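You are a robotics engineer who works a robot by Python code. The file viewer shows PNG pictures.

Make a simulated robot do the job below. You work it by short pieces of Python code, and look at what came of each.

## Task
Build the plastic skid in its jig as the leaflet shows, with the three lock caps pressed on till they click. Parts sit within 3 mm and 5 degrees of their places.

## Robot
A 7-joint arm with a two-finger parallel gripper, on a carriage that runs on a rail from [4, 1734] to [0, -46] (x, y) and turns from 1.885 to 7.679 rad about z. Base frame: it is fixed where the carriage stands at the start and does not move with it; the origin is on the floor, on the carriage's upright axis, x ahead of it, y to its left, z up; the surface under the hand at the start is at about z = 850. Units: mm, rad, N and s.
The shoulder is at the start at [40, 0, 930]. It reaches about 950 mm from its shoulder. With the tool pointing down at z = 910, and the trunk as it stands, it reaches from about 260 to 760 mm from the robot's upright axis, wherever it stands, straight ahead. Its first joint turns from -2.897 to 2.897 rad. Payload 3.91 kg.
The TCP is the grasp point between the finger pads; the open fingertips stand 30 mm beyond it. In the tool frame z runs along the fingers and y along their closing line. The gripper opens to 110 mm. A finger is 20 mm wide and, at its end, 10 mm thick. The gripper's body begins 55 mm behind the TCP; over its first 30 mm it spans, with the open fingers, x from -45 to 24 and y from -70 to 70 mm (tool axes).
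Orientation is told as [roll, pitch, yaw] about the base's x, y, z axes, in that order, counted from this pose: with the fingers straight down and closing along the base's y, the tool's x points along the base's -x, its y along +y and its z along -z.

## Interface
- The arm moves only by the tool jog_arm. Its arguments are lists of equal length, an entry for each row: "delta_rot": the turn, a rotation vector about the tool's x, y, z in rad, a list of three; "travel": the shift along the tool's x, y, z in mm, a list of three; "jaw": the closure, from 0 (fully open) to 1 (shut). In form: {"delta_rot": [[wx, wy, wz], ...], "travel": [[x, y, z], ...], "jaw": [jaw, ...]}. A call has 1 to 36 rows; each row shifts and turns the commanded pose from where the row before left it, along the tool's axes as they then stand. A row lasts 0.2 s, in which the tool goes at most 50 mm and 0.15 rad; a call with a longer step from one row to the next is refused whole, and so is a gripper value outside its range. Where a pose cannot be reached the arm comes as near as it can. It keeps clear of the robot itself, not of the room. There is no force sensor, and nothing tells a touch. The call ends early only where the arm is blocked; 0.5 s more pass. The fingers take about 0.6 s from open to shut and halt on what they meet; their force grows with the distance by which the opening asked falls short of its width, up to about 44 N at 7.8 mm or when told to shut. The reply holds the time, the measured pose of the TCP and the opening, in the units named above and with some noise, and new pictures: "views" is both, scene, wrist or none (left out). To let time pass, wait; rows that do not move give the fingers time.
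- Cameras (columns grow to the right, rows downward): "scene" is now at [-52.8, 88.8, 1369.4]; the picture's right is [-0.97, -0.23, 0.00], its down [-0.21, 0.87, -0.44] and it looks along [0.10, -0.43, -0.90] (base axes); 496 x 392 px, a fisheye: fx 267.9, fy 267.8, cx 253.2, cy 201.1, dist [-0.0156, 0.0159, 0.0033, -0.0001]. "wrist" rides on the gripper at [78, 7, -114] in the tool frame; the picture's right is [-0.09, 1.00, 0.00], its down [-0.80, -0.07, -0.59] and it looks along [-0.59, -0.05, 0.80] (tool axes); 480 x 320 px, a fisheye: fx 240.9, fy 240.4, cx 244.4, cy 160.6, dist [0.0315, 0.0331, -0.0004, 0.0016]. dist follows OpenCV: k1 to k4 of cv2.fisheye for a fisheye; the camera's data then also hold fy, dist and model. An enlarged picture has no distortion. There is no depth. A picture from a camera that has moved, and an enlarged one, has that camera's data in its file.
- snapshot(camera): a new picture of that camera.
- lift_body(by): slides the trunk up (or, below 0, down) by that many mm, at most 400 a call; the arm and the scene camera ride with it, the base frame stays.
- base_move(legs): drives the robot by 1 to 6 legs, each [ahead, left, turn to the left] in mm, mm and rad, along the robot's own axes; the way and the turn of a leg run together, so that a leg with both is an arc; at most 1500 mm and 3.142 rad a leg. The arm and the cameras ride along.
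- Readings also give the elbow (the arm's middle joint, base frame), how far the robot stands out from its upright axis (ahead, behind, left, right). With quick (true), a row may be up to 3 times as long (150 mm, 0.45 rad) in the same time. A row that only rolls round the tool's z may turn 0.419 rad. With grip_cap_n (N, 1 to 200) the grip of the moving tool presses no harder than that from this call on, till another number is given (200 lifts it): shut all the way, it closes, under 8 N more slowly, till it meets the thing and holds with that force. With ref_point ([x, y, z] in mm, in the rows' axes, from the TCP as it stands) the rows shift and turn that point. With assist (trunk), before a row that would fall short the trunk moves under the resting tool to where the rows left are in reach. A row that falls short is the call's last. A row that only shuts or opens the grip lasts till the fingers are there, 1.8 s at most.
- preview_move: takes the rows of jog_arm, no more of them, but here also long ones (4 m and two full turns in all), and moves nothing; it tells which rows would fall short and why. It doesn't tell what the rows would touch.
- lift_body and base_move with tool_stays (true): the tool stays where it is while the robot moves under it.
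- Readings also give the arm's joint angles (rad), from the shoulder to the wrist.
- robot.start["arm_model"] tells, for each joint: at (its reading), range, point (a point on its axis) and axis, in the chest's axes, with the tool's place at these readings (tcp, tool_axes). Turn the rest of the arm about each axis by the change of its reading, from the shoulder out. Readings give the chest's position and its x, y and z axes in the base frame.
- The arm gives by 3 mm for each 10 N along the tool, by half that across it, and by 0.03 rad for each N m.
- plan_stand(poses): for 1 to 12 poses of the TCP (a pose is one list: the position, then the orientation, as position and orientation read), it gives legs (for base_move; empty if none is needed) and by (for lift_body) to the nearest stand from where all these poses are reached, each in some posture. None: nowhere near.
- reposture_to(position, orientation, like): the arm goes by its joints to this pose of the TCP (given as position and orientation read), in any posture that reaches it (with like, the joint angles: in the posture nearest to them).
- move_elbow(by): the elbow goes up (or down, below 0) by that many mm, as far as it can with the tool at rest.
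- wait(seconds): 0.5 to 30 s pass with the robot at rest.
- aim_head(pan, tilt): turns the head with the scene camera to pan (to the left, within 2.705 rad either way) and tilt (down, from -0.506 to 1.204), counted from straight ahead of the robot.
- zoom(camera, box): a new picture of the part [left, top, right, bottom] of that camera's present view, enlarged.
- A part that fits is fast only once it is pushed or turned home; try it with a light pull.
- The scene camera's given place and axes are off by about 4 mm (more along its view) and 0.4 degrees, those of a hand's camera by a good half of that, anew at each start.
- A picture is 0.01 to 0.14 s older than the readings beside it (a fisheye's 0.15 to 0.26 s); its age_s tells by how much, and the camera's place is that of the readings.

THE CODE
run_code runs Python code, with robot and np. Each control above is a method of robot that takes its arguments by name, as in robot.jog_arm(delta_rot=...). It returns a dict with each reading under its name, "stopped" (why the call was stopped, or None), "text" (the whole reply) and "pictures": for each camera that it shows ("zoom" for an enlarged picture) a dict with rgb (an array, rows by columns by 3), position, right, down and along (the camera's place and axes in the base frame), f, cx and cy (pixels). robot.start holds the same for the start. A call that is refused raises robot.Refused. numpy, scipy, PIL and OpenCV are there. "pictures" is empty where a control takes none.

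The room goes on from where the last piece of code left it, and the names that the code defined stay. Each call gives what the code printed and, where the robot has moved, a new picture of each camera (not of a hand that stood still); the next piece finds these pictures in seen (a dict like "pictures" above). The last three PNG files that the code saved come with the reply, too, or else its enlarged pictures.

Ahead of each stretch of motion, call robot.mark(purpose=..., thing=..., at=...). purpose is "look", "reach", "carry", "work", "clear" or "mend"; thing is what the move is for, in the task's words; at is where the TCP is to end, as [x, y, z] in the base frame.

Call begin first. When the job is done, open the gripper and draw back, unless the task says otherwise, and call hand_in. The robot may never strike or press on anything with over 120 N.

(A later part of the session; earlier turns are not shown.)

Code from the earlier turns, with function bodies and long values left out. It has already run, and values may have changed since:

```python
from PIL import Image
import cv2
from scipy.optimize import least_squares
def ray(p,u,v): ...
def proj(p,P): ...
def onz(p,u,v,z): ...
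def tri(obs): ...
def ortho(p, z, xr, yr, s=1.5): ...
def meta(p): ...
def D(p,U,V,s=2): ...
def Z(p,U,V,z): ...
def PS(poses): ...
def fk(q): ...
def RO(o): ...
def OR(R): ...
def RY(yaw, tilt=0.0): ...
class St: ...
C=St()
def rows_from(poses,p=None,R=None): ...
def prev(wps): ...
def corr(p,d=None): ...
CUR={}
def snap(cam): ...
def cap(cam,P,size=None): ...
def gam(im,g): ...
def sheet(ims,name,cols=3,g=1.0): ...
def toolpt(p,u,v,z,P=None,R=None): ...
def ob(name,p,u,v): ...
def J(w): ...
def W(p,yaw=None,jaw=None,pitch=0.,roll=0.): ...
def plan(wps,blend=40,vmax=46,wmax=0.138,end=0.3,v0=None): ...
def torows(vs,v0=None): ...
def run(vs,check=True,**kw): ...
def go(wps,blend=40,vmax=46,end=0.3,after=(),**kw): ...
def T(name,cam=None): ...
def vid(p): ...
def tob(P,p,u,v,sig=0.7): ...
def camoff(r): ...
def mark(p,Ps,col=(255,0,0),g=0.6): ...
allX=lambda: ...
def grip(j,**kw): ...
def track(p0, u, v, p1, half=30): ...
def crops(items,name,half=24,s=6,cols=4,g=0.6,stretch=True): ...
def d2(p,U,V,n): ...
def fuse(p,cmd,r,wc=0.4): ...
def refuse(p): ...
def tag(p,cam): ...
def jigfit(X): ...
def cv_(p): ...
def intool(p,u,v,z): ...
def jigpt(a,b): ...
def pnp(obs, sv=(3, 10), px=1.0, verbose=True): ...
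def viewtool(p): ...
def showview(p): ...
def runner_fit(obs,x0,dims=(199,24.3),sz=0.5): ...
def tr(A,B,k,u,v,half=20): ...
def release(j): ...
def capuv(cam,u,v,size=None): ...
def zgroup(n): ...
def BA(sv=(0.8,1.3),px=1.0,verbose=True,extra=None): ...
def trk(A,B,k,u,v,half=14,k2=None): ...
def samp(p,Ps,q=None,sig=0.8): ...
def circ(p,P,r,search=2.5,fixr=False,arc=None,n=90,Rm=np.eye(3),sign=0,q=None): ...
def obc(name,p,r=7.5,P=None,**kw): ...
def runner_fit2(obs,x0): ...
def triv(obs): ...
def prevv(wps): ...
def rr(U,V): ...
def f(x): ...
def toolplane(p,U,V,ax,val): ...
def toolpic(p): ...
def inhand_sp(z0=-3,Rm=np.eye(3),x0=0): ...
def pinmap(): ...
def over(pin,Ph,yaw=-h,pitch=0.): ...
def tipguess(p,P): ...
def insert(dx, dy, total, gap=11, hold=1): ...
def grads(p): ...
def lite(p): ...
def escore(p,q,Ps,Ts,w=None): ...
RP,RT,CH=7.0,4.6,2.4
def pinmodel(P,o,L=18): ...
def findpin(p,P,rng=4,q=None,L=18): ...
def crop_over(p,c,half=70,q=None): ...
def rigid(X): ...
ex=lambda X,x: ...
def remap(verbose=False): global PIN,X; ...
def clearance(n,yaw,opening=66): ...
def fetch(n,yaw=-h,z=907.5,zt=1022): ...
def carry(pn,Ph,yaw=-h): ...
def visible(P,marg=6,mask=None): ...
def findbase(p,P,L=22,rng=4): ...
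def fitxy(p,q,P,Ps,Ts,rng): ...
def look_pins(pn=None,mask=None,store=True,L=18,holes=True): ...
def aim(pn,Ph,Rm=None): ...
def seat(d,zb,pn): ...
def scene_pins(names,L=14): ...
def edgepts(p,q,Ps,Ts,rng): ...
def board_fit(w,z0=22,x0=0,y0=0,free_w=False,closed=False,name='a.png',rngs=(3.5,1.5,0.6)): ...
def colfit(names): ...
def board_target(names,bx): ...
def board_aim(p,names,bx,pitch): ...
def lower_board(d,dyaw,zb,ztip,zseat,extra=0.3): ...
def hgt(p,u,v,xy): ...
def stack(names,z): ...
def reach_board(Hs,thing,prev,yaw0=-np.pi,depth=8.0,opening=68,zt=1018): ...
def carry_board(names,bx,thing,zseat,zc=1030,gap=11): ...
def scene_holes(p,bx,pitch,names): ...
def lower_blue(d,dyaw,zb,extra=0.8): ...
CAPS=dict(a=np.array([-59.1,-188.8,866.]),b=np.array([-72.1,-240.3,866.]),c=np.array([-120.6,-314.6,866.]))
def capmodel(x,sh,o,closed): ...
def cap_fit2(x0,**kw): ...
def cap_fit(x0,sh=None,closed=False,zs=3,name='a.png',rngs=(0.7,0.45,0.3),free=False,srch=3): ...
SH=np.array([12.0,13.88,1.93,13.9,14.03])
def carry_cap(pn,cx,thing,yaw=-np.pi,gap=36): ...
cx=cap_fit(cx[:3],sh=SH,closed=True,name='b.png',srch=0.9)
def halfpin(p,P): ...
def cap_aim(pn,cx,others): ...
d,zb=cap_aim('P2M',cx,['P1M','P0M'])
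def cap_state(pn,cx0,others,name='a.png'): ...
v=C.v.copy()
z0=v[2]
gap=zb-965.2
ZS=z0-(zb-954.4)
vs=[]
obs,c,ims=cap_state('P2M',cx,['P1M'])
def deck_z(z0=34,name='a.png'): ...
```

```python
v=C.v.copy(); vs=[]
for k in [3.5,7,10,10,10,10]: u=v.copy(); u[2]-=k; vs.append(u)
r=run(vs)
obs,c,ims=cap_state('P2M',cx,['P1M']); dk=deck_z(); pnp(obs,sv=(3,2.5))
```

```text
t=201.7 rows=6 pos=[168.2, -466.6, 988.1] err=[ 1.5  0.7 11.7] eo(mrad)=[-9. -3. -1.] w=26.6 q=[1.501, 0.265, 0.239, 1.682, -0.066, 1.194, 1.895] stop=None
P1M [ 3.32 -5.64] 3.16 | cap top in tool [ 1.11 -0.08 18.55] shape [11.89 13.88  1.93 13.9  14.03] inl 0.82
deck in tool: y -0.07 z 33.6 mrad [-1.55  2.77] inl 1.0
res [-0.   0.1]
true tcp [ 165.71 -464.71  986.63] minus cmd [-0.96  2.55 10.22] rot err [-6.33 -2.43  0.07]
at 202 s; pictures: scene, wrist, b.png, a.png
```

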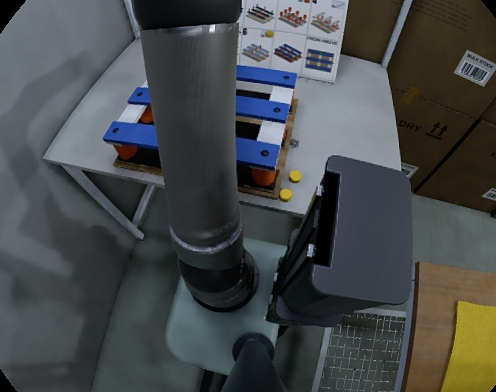

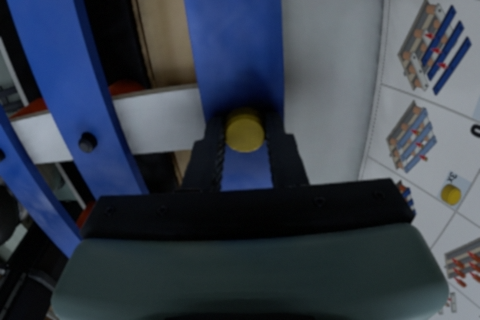

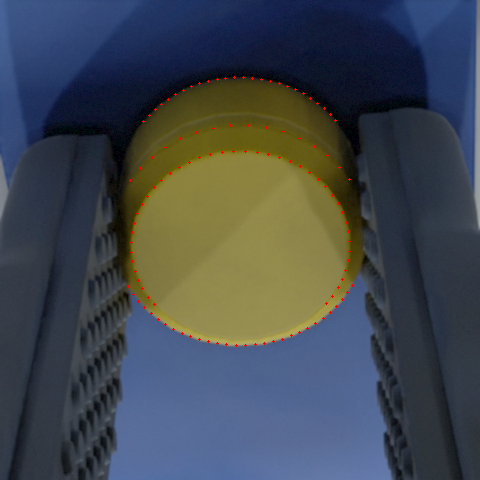

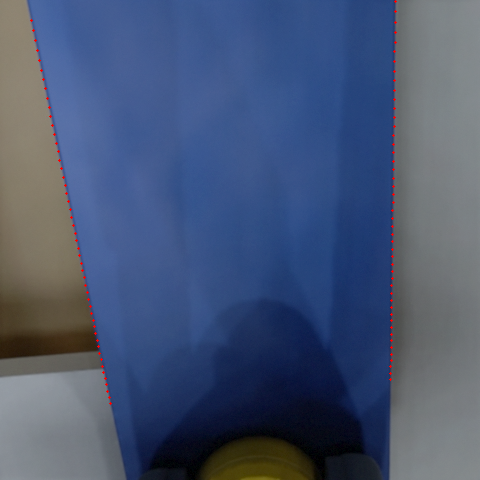

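```python
v=C.v.copy(); vs=[]
for k in [6,12.5]: u=v.copy(); u[2]+=k; vs.append(u)
r=run(vs)
v=C.v.copy(); vs=[]
for k in [0,2,4.5,6,6,6]: u=v.copy(); u[2]+=k; vs.append(u)
r=run(vs,grip_cap_n=4)
snap('wrist'); dk=deck_z(z0=38); c=cap_fit([0.85,-0.1,dk[1]-14.3],sh=SH,closed=True,name='b.png',srch=2.4)
```

```text
t=202.3 rows=2 pos=[168.2, -466.7, 988.1] err=[ 1.5  0.6 -0.8] eo(mrad)=[-5. -2.  1.] w=26.6 q=[1.497, 0.264, 0.236, 1.681, -0.066, 1.201, 1.895] stop=None
t=203.6 rows=6 pos=[168.5, -466.2, 992.8] err=[ 1.8  1.1 -2.1] eo(mrad)=[ 1.  1. -1.] w=27.5 q=[1.496, 0.264, 0.234, 1.672, -0.063, 1.213, 1.892] stop=None
deck in tool: y -0.06 z 36.85 mrad [-0.45 -0.05] inl 1.0
cap top in tool [ 1.03 -0.08 21.73] shape [11.88 13.88  1.93 13.9  14.03] inl 0.9
at 204 s; pictures: scene, wrist, a.png, b.png
```

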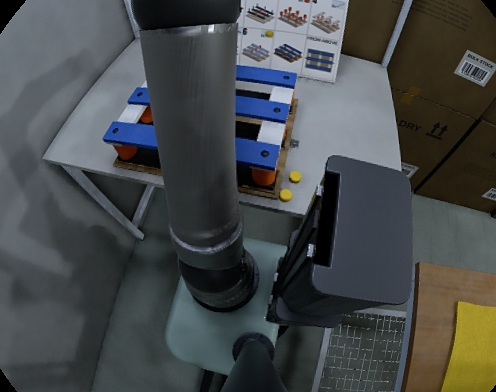

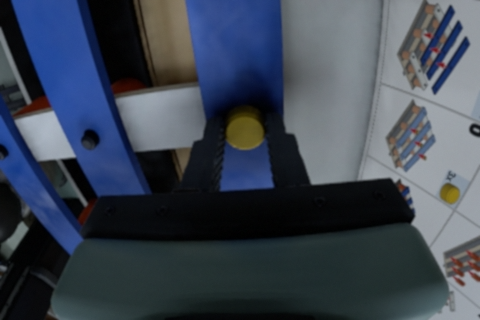

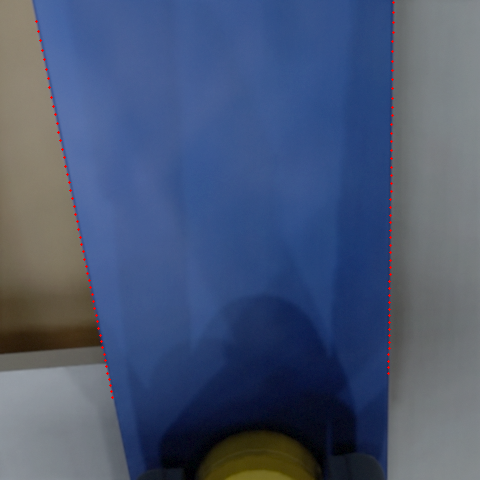

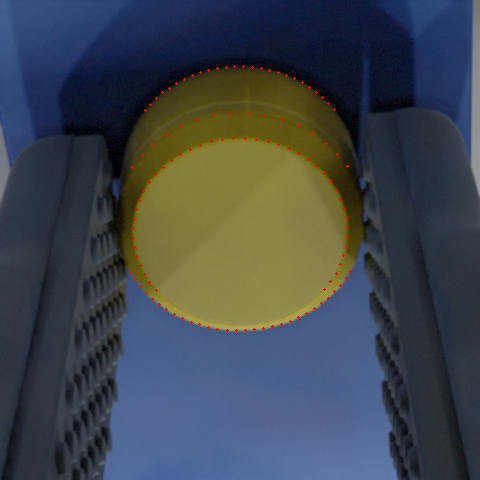

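```python
P=CAPS['b']; g=np.r_[P[0]-1.0,P[1],883.5]; p0=C.v[:3].copy()
wps=[W([p0[0],p0[1],1024]),W([g[0],g[1],1022],yaw=-np.pi),W(g)]
vs=plan(wps,blend=[20,45],v0=np.r_[C.v[:6],J(42)],end=0.2); t=robot.preview_move(**torows(vs))['text']; assert 'every row' in t,t
robot.mark(purpose='clear',thing='first lock cap',at=[p0[0],p0[1],1024]); v=C.v.copy(); v[6]=J(42); run([v],check=False,grip_cap_n=200)
robot.mark(purpose='reach',thing='second lock cap',at=list(g))
go(wps,blend=[20,45],end=0.2,after=[J(42)]*3,check=False); snap('wrist')
cx=cap_fit([1,0,19.5],sh=SH)
```

```text
t=204.2 rows=1 pos=[167.0, -468.1, 993.7] err=[ 0.3 -0.8 -1.2] eo(mrad)=[ 1. -1. -1.] w=41.7 q=[1.497, 0.265, 0.234, 1.663, -0.063, 1.22, 1.892] stop=None
t=207.5 rows=16 pos=[-70.0, -240.4, 882.1] err=[ 3.1 -0.1 -1.4] eo(mrad)=[ 1. -1. -1.] w=41.7 q=[1.806, -0.148, -0.185, 2.494, -0.037, 0.796, 1.178] stop=None
cap top in tool [-1.36  1.72 18.36] shape [12.   13.88  1.93 13.9  14.03] inl 0.71
at 208 s; pictures: scene, wrist, a.png
```

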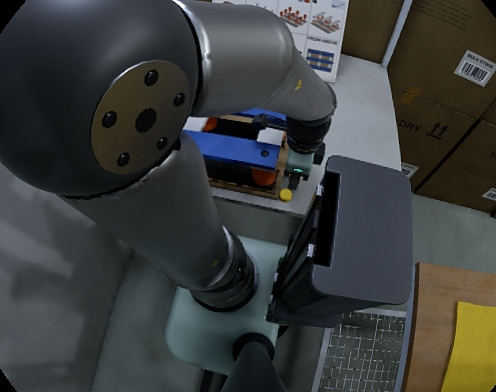

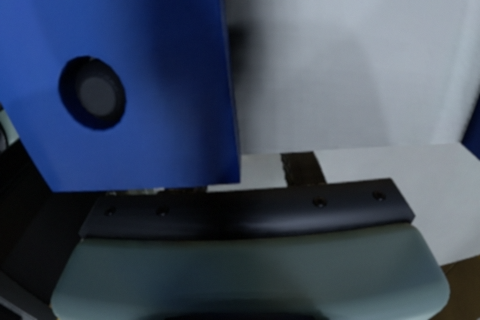

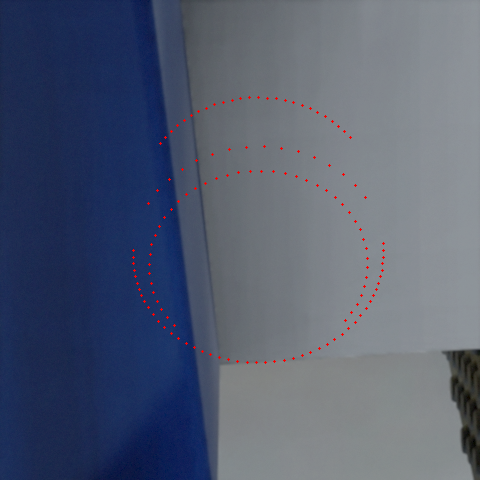

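```python
p=capuv('wrist',95,95,size=110); c=circ(p,onz(cv_(p),*proj(cv_(p),onz(cv_(CUR['wrist']),97,98,954.4))[0],954.4),4.6,search=0.8); print(c,PIN['P0R'])
print(CUR['wrist']['raw']['tcp'])
snap('scene'); Sb=cap('scene',[-72,-235,880]); sheet([Sb,p],'a.png',g=0.6)
```

```text
{'P': array([  -5.47, -216.31,  954.4 ]), 'r': np.float64(4.271976182590681), 'rms': np.float64(0.10098980429817239), 'frac': np.float64(0.8777777777777778), 'uv': array([297.46, 280.72])} [  -4.6  -217.26  954.41]
[ -72.12 -240.84  882.29]
at 208 s; pictures: a.png
```

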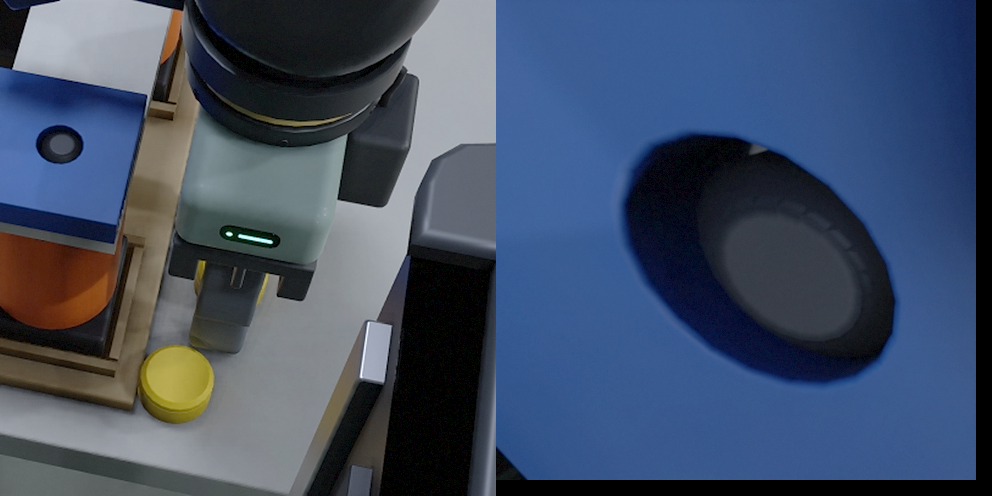

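```python
r=grip(1.0); assert 25<r['gripper_width']<29
cx=np.r_[-0.8,-0.1,18.6,SH]
carry_cap('P1M',cx,'second lock cap'); snap('wrist')
cx=cap_fit(cx[:3],sh=SH,closed=True,name='b.png')
d,zb=cap_aim('P1M',cx,['P0M'])
```

```text
t=208.3 rows=1 pos=[-70.0, -240.4, 882.2] err=[ 3.1 -0.1 -1.3] eo(mrad)=[ 1. -1. -1.] w=26.3 q=[1.806, -0.148, -0.185, 2.494, -0.037, 0.796, 1.178] stop=None
t=211.2 rows=14 pos=[167.7, -342.9, 1029.4] err=[-2.1 -1.2 -4.4] eo(mrad)=[ 1. -1. -1.] w=26.3 q=[1.548, -0.072, 0.316, 1.96, 0.024, 1.25, 1.901] stop=None
cap top in tool [-0.92 -0.12 18.44] shape [11.99 13.88  1.93 13.9  14.03] inl 0.79
P1M [-0.53  0.66  0.  ] 1.84
P0M [0.1  3.08 0.  ] 2.48
res [-0.4 -0.8  0.6  1.1]
true tcp [ 167.08 -343.06 1028.09] minus cmd [-2.67 -1.39 -5.71] rot err [ 1.44 -1.    0.98]
cap foot [ 166.19 -342.9   995.65] pin [ 168.95 -341.57  965.2 ] shift [2.76 1.32]
at 211 s; pictures: scene, wrist, b.png, a.png
```

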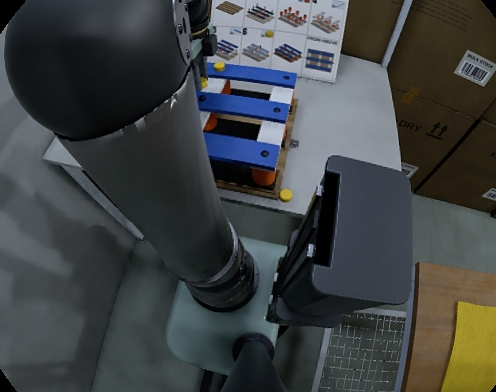

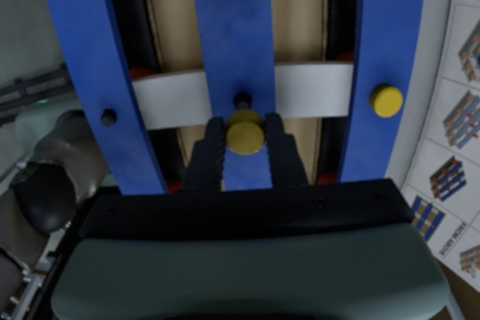

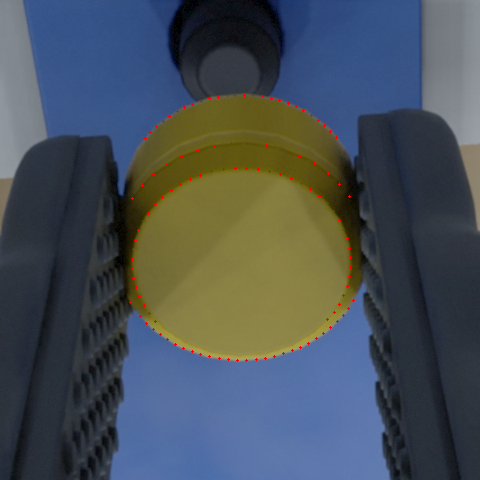

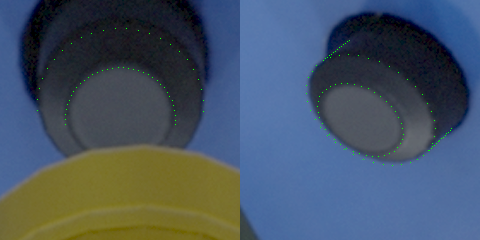

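```python
def deck_z(z0=34,name='a.png',xr=(24,84)):
    p=capuv('wrist',240,60,size=120); q=toolpic(p); xs=np.linspace(*xr,50); T=np.tile([1.,0,0],(100,1))
    def model(x): return np.r_[np.c_[xs,x[0]+27.4+x[2]*xs,x[1]+x[3]*xs],np.c_[xs,x[0]-27.4+x[2]*xs,x[1]+x[3]*xs]]
    x=np.array([0,z0,0,0.])
    for rg in (3.5,1.2,0.5):
        e,nn,ok=edgepts(p,q,model(x),T,rg*q['f']/150)
        s=least_squares(lambda x:np.r_[((proj(q,model(x))-e)*nn).sum(1)*ok*150/q['f']/0.08,x[3]/0.002],x,loss='cauchy',f_scale=max(1,rg*3),x_scale=[1,1,.01,.01]); x=s.x
    print('deck in tool: y',round(x[0],2),'z',round(x[1],2),'mrad',x[2:]*1e3,'inl',round((np.abs(s.fun)<1.5).mean(),2))
    im=gam(p['rgb'],0.7).copy()
    for u,v in proj(q,model(x)): cv2.circle(im,(int(round(u)),int(round(v))),1,(255,0,0),-1)
    Image.fromarray(im).save(name); return x
dk=deck_z(74,xr=(-5,80))
K=capuv('wrist',245,105); c=halfpin(K,PIN['P1M']); print('pin in tool',intool(K,*c['uv'],dk[1]-10.9))
p=cap('wrist',PIN['P2M']); sheet([p],'b.png',g=0.7)
```

```text
deck in tool: y -1.87 z 74.31 mrad [0.52 0.43] inl 1.0
pin in tool [ 1.35 -1.44 63.41]
at 211 s; pictures: a.png, b.png
```

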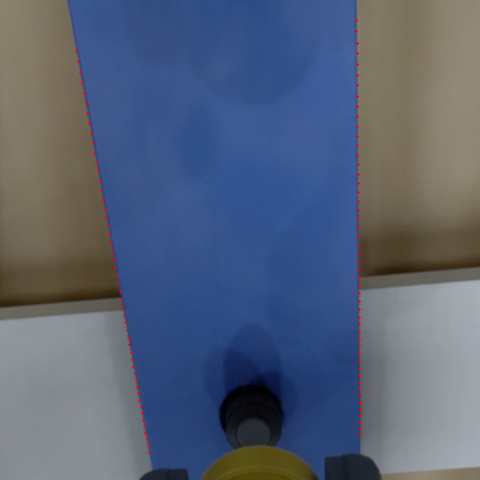

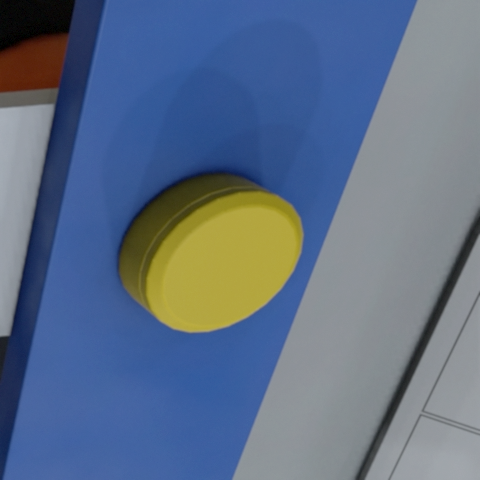

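```python
def press(d,gap,zend,thing):
    v=C.v.copy(); v[:2]+=d; z0=v[2]; vs=[]
    ks=[gap*0.3,gap*0.7,gap-2,gap+2.5,gap+7]; tot=z0-zend; n=int(np.ceil((tot-ks[-1])/4.5)); ks+=list(np.linspace(ks[-1],tot,n+1)[1:])+[tot]*3
    for k in ks: u=v.copy(); u[2]=z0-k; vs.append(u)
    robot.mark(purpose='work',thing=thing,at=[v[0],v[1],988])
    return run(vs)
r=press([2.4,1.3],31,976,'second lock cap')
snap('wrist'); dk=deck_z(); c=cap_fit(cx[:3],sh=SH,closed=True,name='b.png',srch=2.4); print('cap top above deck',dk[1]-c[2])
```

```text
t=213.9 rows=13 pos=[170.7, -342.8, 988.1] err=[-1.5 -2.4 12.1] eo(mrad)=[-11.   3.  -0.] w=26.3 q=[1.524, -0.04, 0.314, 2.053, 0.009, 1.119, 1.929] stop=None
deck in tool: y -0.74 z 32.04 mrad [1.77 1.76] inl 0.99
cap top in tool [ 0.18 -0.02 15.74] shape [12.   13.88  1.93 13.47 14.03] inl 0.79
cap top above deck 16.294689087000712
at 214 s; pictures: scene, wrist, a.png, b.png
```

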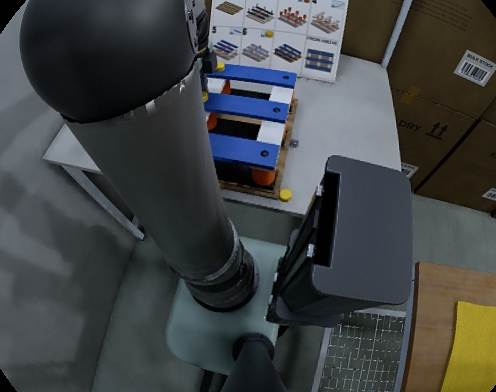

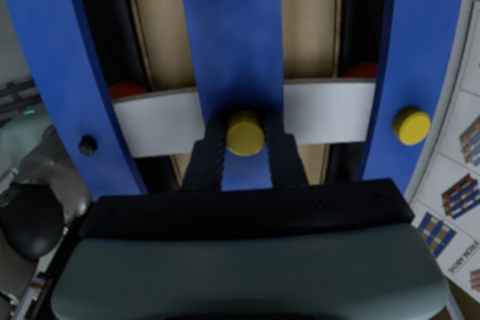

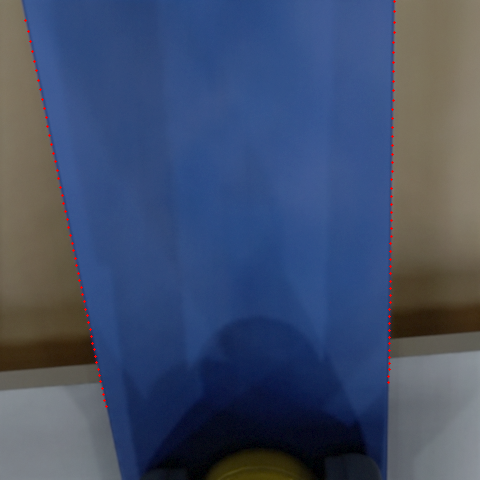

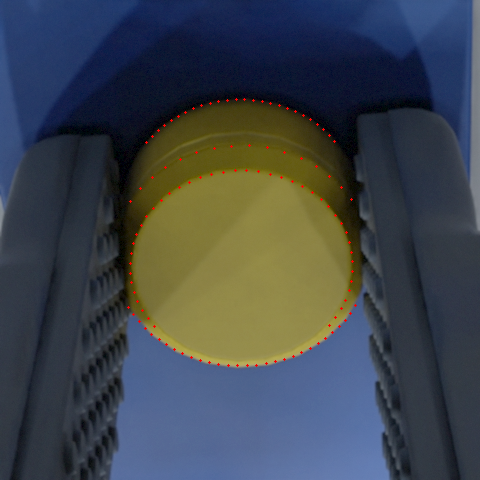

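```python
def pull():
    v=C.v.copy(); vs=[]
    for k in [6,11.5]: u=v.copy(); u[2]+=k; vs.append(u)
    run(vs); v=C.v.copy(); vs=[]
    for k in [0,2,4.5,7,7,7]: u=v.copy(); u[2]+=k; vs.append(u)
    run(vs,grip_cap_n=4)
    snap('wrist'); dk=deck_z(z0=37); c=cap_fit([cx[0],-0.1,dk[1]-14.8],sh=SH,closed=True,name='b.png',srch=2.4); print('cap top above deck',dk[1]-c[2])
pull()
```

```text
t=214.6 rows=2 pos=[170.9, -342.8, 988.1] err=[-1.3 -2.4  0.6] eo(mrad)=[-7.  0. -0.] w=26.3 q=[1.522, -0.044, 0.311, 2.051, 0.01, 1.124, 1.925] stop=None
t=215.8 rows=6 pos=[173.8, -341.1, 991.2] err=[ 1.6 -0.7 -3.3] eo(mrad)=[-3. -3.  3.] w=28.0 q=[1.518, -0.044, 0.311, 2.04, 0.016, 1.14, 1.925] stop=None
deck in tool: y -0.41 z 35.32 mrad [3.62 4.41] inl 0.99
cap top in tool [-2.24 -0.1  20.48] shape [11.91 13.88  1.93 13.9  14.03] inl 0.88
cap top above deck 14.841150062512636
at 216 s; pictures: scene, wrist, a.png, b.png
```

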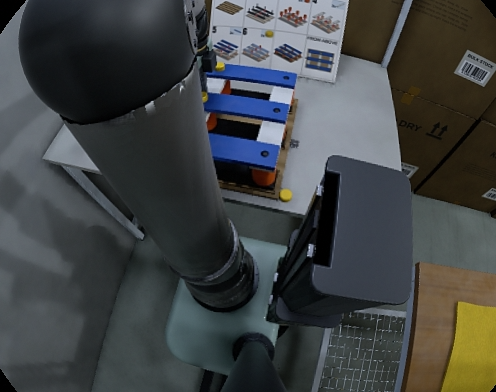

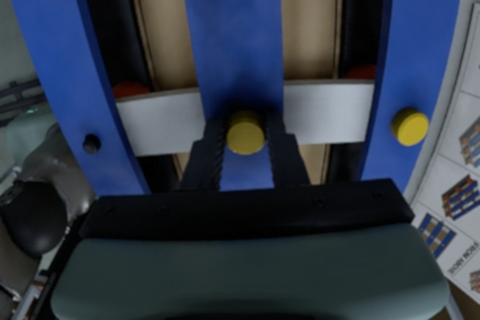

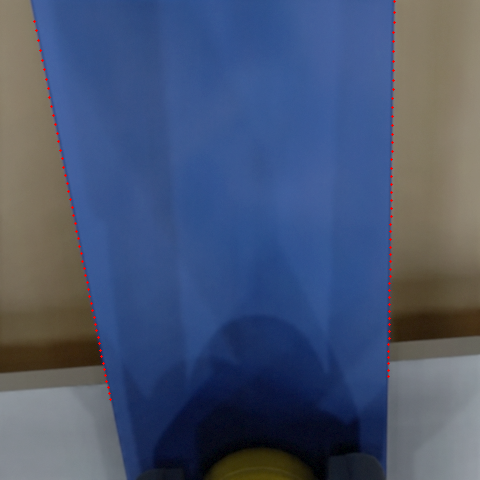

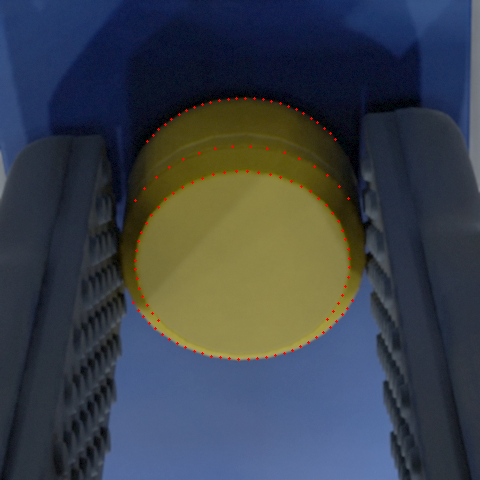

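```python
v=C.v.copy(); vs=[]
for k in [0,0,0,1.5,3.5,5,5,5]: u=v.copy(); u[2]+=k; vs.append(u)
run(vs,grip_cap_n=8)
snap('wrist'); dk=deck_z(z0=38); c=cap_fit([-2.2,-0.1,dk[1]-14.8],sh=SH,closed=True,name='b.png',srch=2.4); print('cap top above deck',dk[1]-c[2])
```

```text
t=217.5 rows=8 pos=[173.3, -340.8, 994.5] err=[ 1.1 -0.4 -5. ] eo(mrad)=[-5. -3.  3.] w=27.3 q=[1.517, -0.049, 0.307, 2.035, 0.017, 1.15, 1.922] stop=None
deck in tool: y -0.3 z 39.99 mrad [4.93 6.31] inl 0.98
cap top in tool [-2.55 -0.01 25.23] shape [11.93 13.88  1.93 13.9  14.03] inl 0.87
cap top above deck 14.759024788900955
at 218 s; pictures: scene, wrist, a.png, b.png
```

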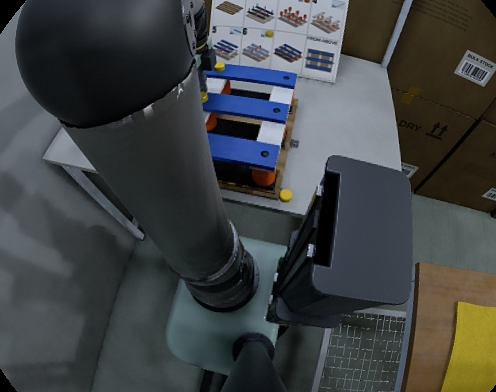

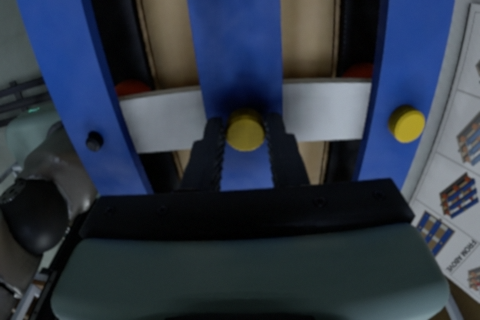

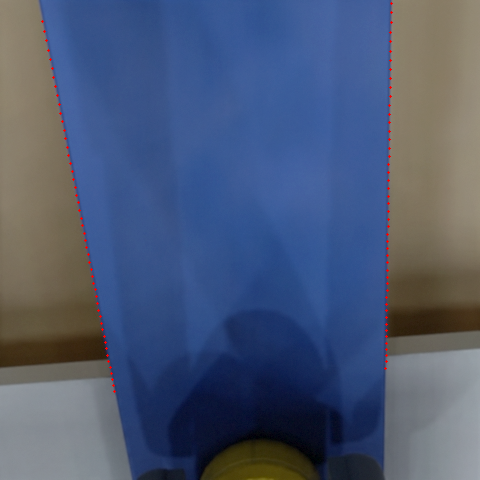

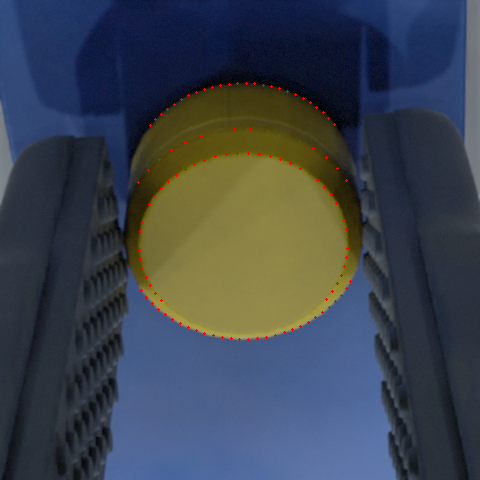

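```python
P=CAPS['a']; g=np.r_[P[0]-2.8,P[1],883.5]; p0=C.v[:3].copy()
wps=[W([p0[0],p0[1],1030]),W([g[0],g[1],1026],yaw=-np.pi)]
vs=plan(wps,blend=[20],v0=np.r_[C.v[:6],J(42)]); t=robot.preview_move(**torows(vs))['text']; assert 'every row' in t,t
robot.mark(purpose='clear',thing='second lock cap',at=[p0[0],p0[1],1030]); v=C.v.copy(); v[6]=J(42); run([v],check=False,grip_cap_n=200)
robot.mark(purpose='reach',thing='third lock cap',at=list(g))
r0=go(wps,blend=[20],check=False)
r=robot.lift_body(by=-70); print(r['text']); dzc=r['chest position'][2]-r0['chest position'][2]; C.v[2]+=dzc; C.last=r
print(dzc,np.array(r['position'])-C.v[:3])
print(robot.preview_move(**torows(plan([W(g)],vmax=25)))['text'])
snap('wrist'); p=cap('wrist',PIN['P0R']); c=circ(p,PIN['P0R'],4.4,search=2.0); print(c['P']-PIN['P0R'],c['r'],c['frac'],CUR['wrist']['raw']['tcp'])
```

```text
t=218.1 rows=1 pos=[173.4, -338.7, 997.8] err=[ 1.2  1.7 -1.7] eo(mrad)=[-6. -4.  1.] w=42.1 q=[1.517, -0.052, 0.307, 2.032, 0.019, 1.155, 1.922] stop=None
t=220.3 rows=9 pos=[-60.3, -186.4, 1025.1] err=[ 1.6  2.4 -0.9] eo(mrad)=[-4. -6.  1.] w=42.1 q=[1.801, -0.504, -0.175, 2.314, -0.08, 1.323, 1.204] stop=None
clock: 221.7
position: [-61.4, -186.8, 955.6]
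orientation: [0.004, 0.002, -3.141]
gripper_width: 42.1
joint angles: [1.812, -0.503, -0.166, 2.311, -0.079, 1.326, 1.201]
elbow: [69.6, 147.8, 1214.6]
trunk travel left (down, up): [-305.0, 285.0]
robot x, y, heading: [2.2, -0.9, 0.0]
stands out: [209.0, 209.0, 1944.0, 256.0]
chest position: [0.5, -0.0, 860.8]
chest axes: [[1.0, 0.0, 0.0], [0.0, 1.0, 0.0], [0.0, 0.0, 1.0]]
head pan, tilt: [-1.335, 1.11]
-69.0 [ 0.5  2.  -1.4]
every row is in reach
[-0.93 -0.65  0.  ] 4.228217013498022 0.6666666666666666 [ -62.06 -187.83  956.27]
at 222 s; pictures: scene, wrist, 731_zoom.png
```

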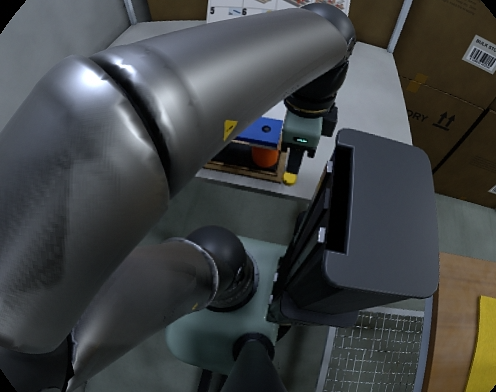

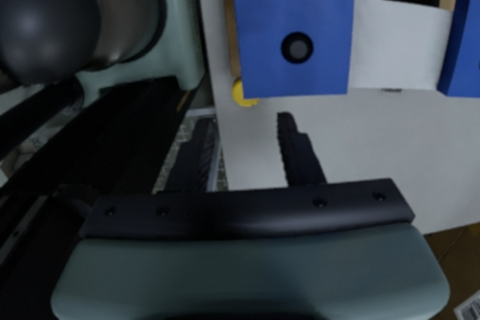

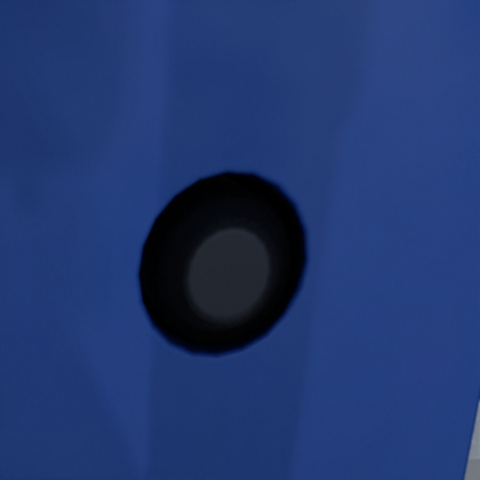

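```python
g2=g+[0,-1.0,0.3]
r=go([W(g2)],vmax=26,end=0.25,after=[J(42),1.0]); assert 25<r['gripper_width']<29
cx=np.r_[1.8,-0.1,18.8,SH]
carry_cap('P0M',cx,'third lock cap'); snap('wrist')
cx=cap_fit(cx[:3],sh=SH,closed=True,name='b.png')
dk=deck_z(76,xr=(-5,80),name='c.png')
K=capuv('wrist',245,105); c=halfpin(K,PIN['P0M']); pt_=intool(K,*c['uv'],dk[1]-10.9); print('pin in tool',pt_,c['ratio']); sheet([crop_over(K,c),gam(K['rgb'],.6)],'a.png')
d=(RO(C.v[3:6])@(pt_-cx[:3]))[:2]; gap=pt_[2]-cx[2]-14; print(d,gap,CUR['wrist']['raw']['tcp'])
```

```text
t=223.8 rows=7 pos=[-59.7, -188.1, 882.4] err=[ 2.2  1.7 -1.4] eo(mrad)=[-4. -2.  1.] w=26.5 q=[1.799, -0.44, -0.192, 2.482, -0.087, 1.093, 1.206] stop=None
t=226.7 rows=14 pos=[170.3, -215.7, 1031.9] err=[ 2.   1.7 -2.1] eo(mrad)=[-4. -4.  1.] w=26.5 q=[1.738, -0.464, 0.45, 2.039, 0.199, 1.525, 1.801] stop=None
cap top in tool [ 0.79 -0.08 19.69] shape [11.88 13.88  1.93 13.9  14.03] inl 0.89
deck in tool: y 0.16 z 77.64 mrad [ 3.04 -0.57] inl 0.95
pin in tool [-0.36  1.11 66.74] 1.778757093340022
[-1.16 -1.19] 33.04136710587659 [ 169.26 -216.63 1033.15]
at 227 s; pictures: scene, wrist, b.png, c.png, a.png
```

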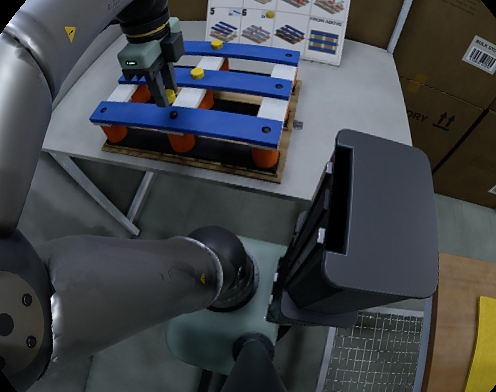

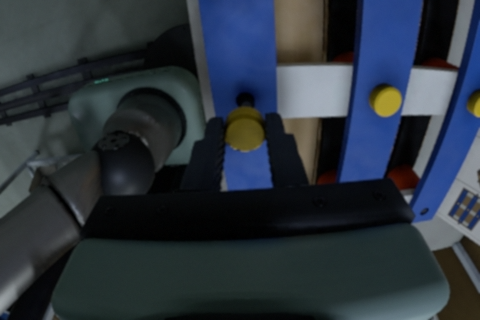

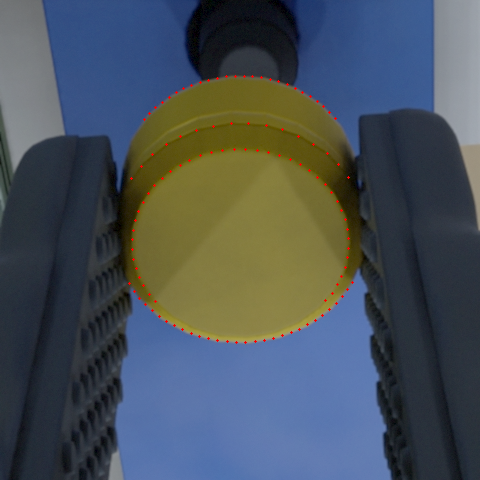

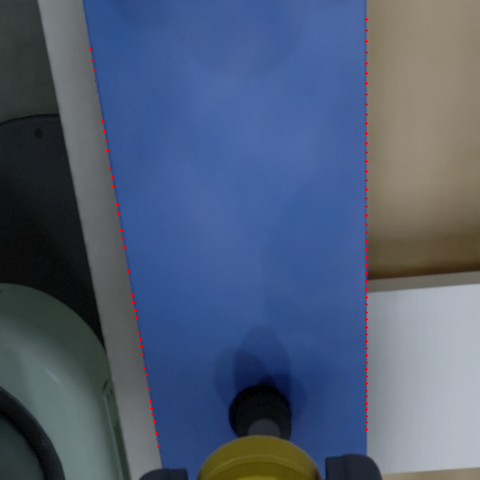

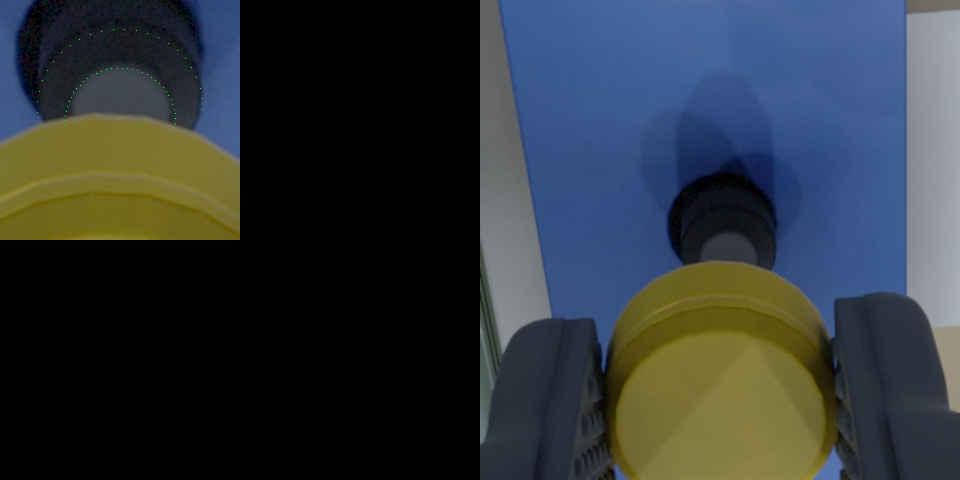

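```python
r=press(d,gap,977,'third lock cap')
snap('wrist'); dk=deck_z(); c=cap_fit(cx[:3],sh=SH,closed=True,name='c.png',srch=2.4); print('cap top above deck',dk[1]-c[2])
assert dk[1]<36.5
v=C.v.copy(); vs=[]
for k in [6,11.5]: u=v.copy(); u[2]+=k; vs.append(u)
run(vs); v=C.v.copy(); vs=[]
for k in [0,0,2.5,5,8,8,8]: u=v.copy(); u[2]+=k; vs.append(u)
run(vs,grip_cap_n=8)
snap('wrist'); dk=deck_z(z0=38); c=cap_fit([cx[0],-0.1,dk[1]-14.8],sh=SH,closed=True,name='b.png',srch=2.4); print('cap top above deck',dk[1]-c[2])
```

```text
t=229.2 rows=12 pos=[170.3, -216.8, 986.1] err=[3.1 1.8 9.1] eo(mrad)=[-7. -5.  3.] w=26.5 q=[1.721, -0.459, 0.463, 2.164, 0.206, 1.389, 1.803] stop=None
deck in tool: y -1.09 z 31.46 mrad [3.01 7.06] inl 0.99
cap top in tool [ 1.06 -0.08 16.49] shape [11.91 13.88  1.93 13.9  14.03] inl 0.85
cap top above deck 14.963884299299284
t=230.0 rows=2 pos=[170.4, -217.0, 986.2] err=[ 3.2  1.6 -2.3] eo(mrad)=[-3. -3.  2.] w=26.5 q=[1.719, -0.457, 0.461, 2.161, 0.202, 1.395, 1.805] stop=None
t=231.5 rows=7 pos=[168.5, -216.4, 994.4] err=[ 1.3  2.2 -2.1] eo(mrad)=[-3. -3.  2.] w=27.3 q=[1.717, -0.459, 0.452, 2.142, 0.201, 1.417, 1.803] stop=None
deck in tool: y -0.9 z 39.8 mrad [2.97 2.52] inl 0.98
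cap top in tool [ 2.79  0.11 24.99] shape [12.   13.88  1.93 13.9  14.03] inl 0.81
cap top above deck 14.810104483187818
at 232 s; pictures: scene, wrist, c.png, a.png, b.png
```

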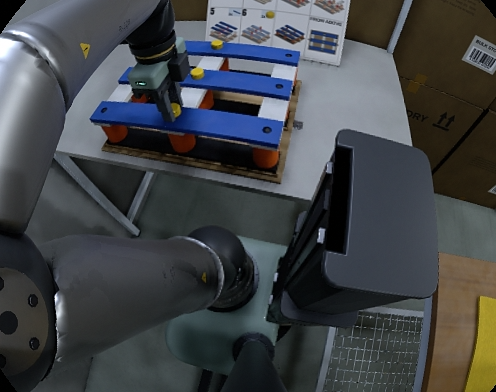

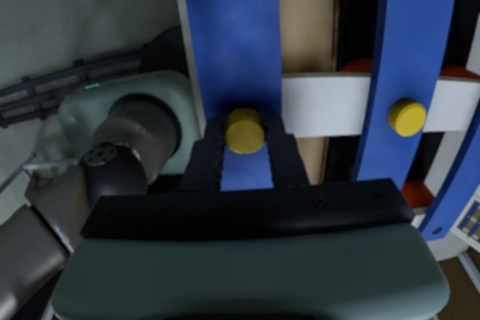

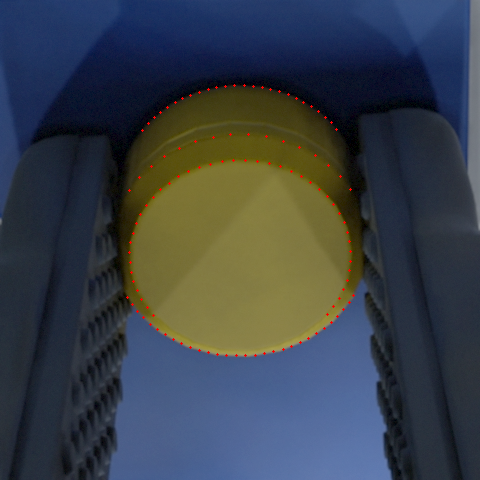

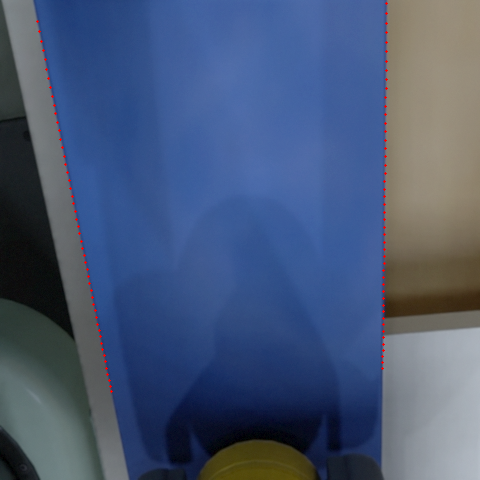

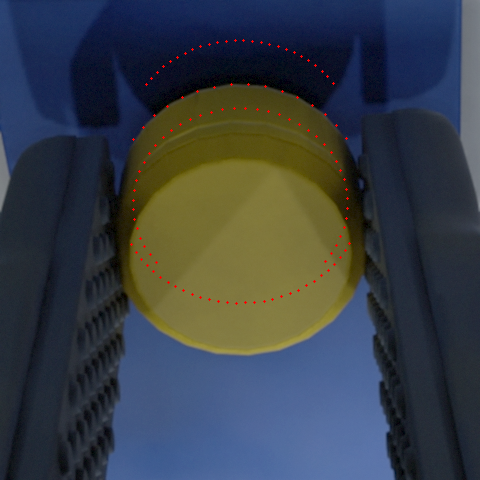

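```python
c=cap_fit([1.0,-0.1,16.5],sh=SH,closed=True,name='b.png',srch=1.5); print('cap top above deck',dk[1]-c[2])
snap('scene'); sheet([cap('scene',[170,-218,965]),cap('scene',[168,-400,965])],'a.png',g=0.7)
```

```text
cap top in tool [ 1.29 -0.06 16.4 ] shape [11.87 13.88  1.93 13.9  14.03] inl 0.94
cap top above deck 23.405029291001373
at 232 s; pictures: b.png, a.png
```

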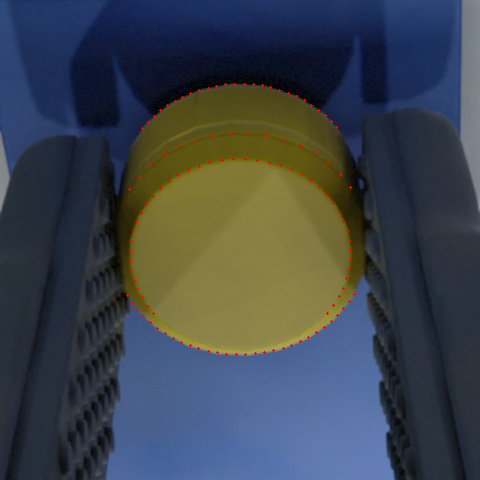

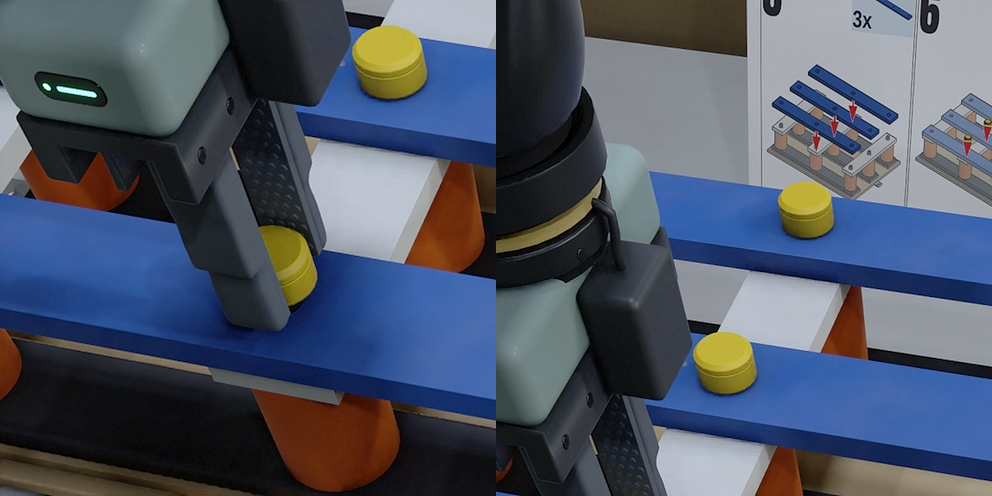

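```python
robot.mark(purpose='mend',thing='third lock cap',at=[170,-218,986])
v=C.v.copy(); print(v); z0=v[2]; vs=[]
for z in [z0+5,z0+11,z0+11,z0+5,z0-0.5,z0-5.5,z0-10,z0-10.5]: u=v.copy(); u[2]=z; vs.append(u)
run(vs,grip_cap_n=200)
r=robot.wait(seconds=0.5); C.last=r
snap('wrist'); dk=deck_z(z0=32); c=cap_fit([1.2,-0.1,16.4],sh=SH,closed=True,name='b.png',srch=1.5); print('cap top above deck',dk[1]-c[2])
```

```text
[ 167.15 -218.63  996.5     0.      0.     -3.14    1.  ]
t=233.4 rows=8 pos=[169.2, -217.6, 986.8] err=[2.  1.  0.8] eo(mrad)=[-1. -5.  2.] w=26.7 q=[1.733, -0.461, 0.466, 2.162, 0.208, 1.398, 1.792] stop=None
deck in tool: y -0.88 z 31.68 mrad [2.83 5.22] inl 0.97
cap top in tool [ 1.09 -0.09 16.68] shape [11.9  13.88  1.93 13.9  14.03] inl 0.88
cap top above deck 15.001144941490228
at 234 s; pictures: scene, wrist, a.png, b.png
```

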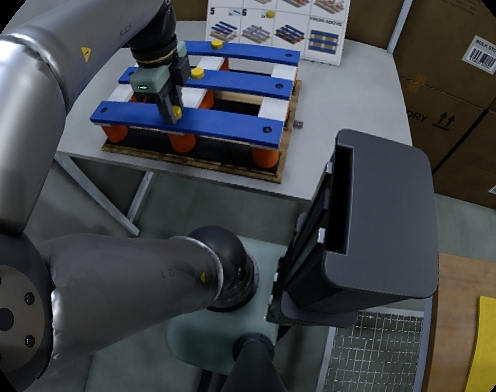

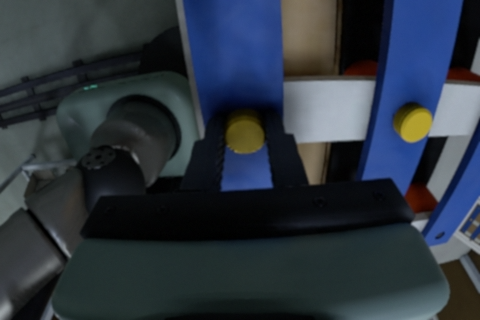

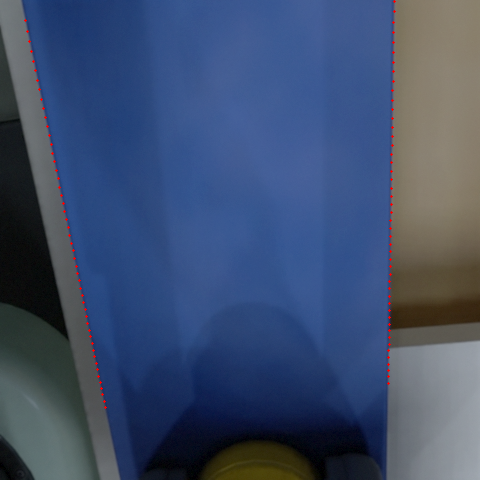

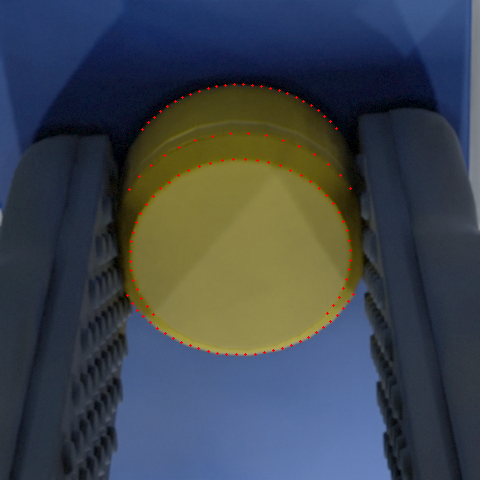

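```python
def tip_press(dx,dy,ztop_cmd,depth=20):
    # ztop_cmd: commanded z at which the shut fingertips meet the cap's top
    v=C.v.copy(); a=v.copy(); a[6]=J(36); run([a],check=False,grip_cap_n=200)
    b=a.copy(); b[2]=(v[2]+ztop_cmd+8)/2; c_=a.copy(); c_[0]+=dx; c_[1]+=dy; c_[2]=ztop_cmd+8; e=c_.copy(); e[6]=1.0
    run([b,c_,c_,e]); vs=[]
    for z in [4,-1,-6,-11,-16,-depth,-depth,-depth,-depth]: u=e.copy(); u[2]=ztop_cmd+z; vs.append(u)
    return run(vs)
r=tip_press(0.8,0,1001.5)
snap('wrist'); dk=deck_z(z0=45); snap('scene'); sheet([cap('scene',[170,-218,975]),capuv('wrist',245,120)],'b.png',g=0.7)
```

```text
t=234.6 rows=1 pos=[168.3, -217.5, 986.2] err=[1.1 1.1 0.2] eo(mrad)=[ 0. -1.  4.] w=35.5 q=[1.735, -0.456, 0.469, 2.159, 0.202, 1.398, 1.796] stop=None
t=235.9 rows=4 pos=[169.5, -217.6, 1007.3] err=[ 1.5  1.  -2.2] eo(mrad)=[-1. -0.  4.] w=0.0 q=[1.73, -0.459, 0.459, 2.103, 0.197, 1.457, 1.803] stop=None
t=237.8 rows=9 pos=[170.7, -216.0, 1000.4] err=[ 2.7  2.6 18.9] eo(mrad)=[-10.  -0.   4.] w=0.0 q=[1.723, -0.457, 0.461, 2.124, 0.197, 1.428, 1.81] stop=None
deck in tool: y -1.74 z 45.59 mrad [3.88 0.45] inl 0.99
at 238 s; pictures: scene, wrist, a.png, b.png
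```

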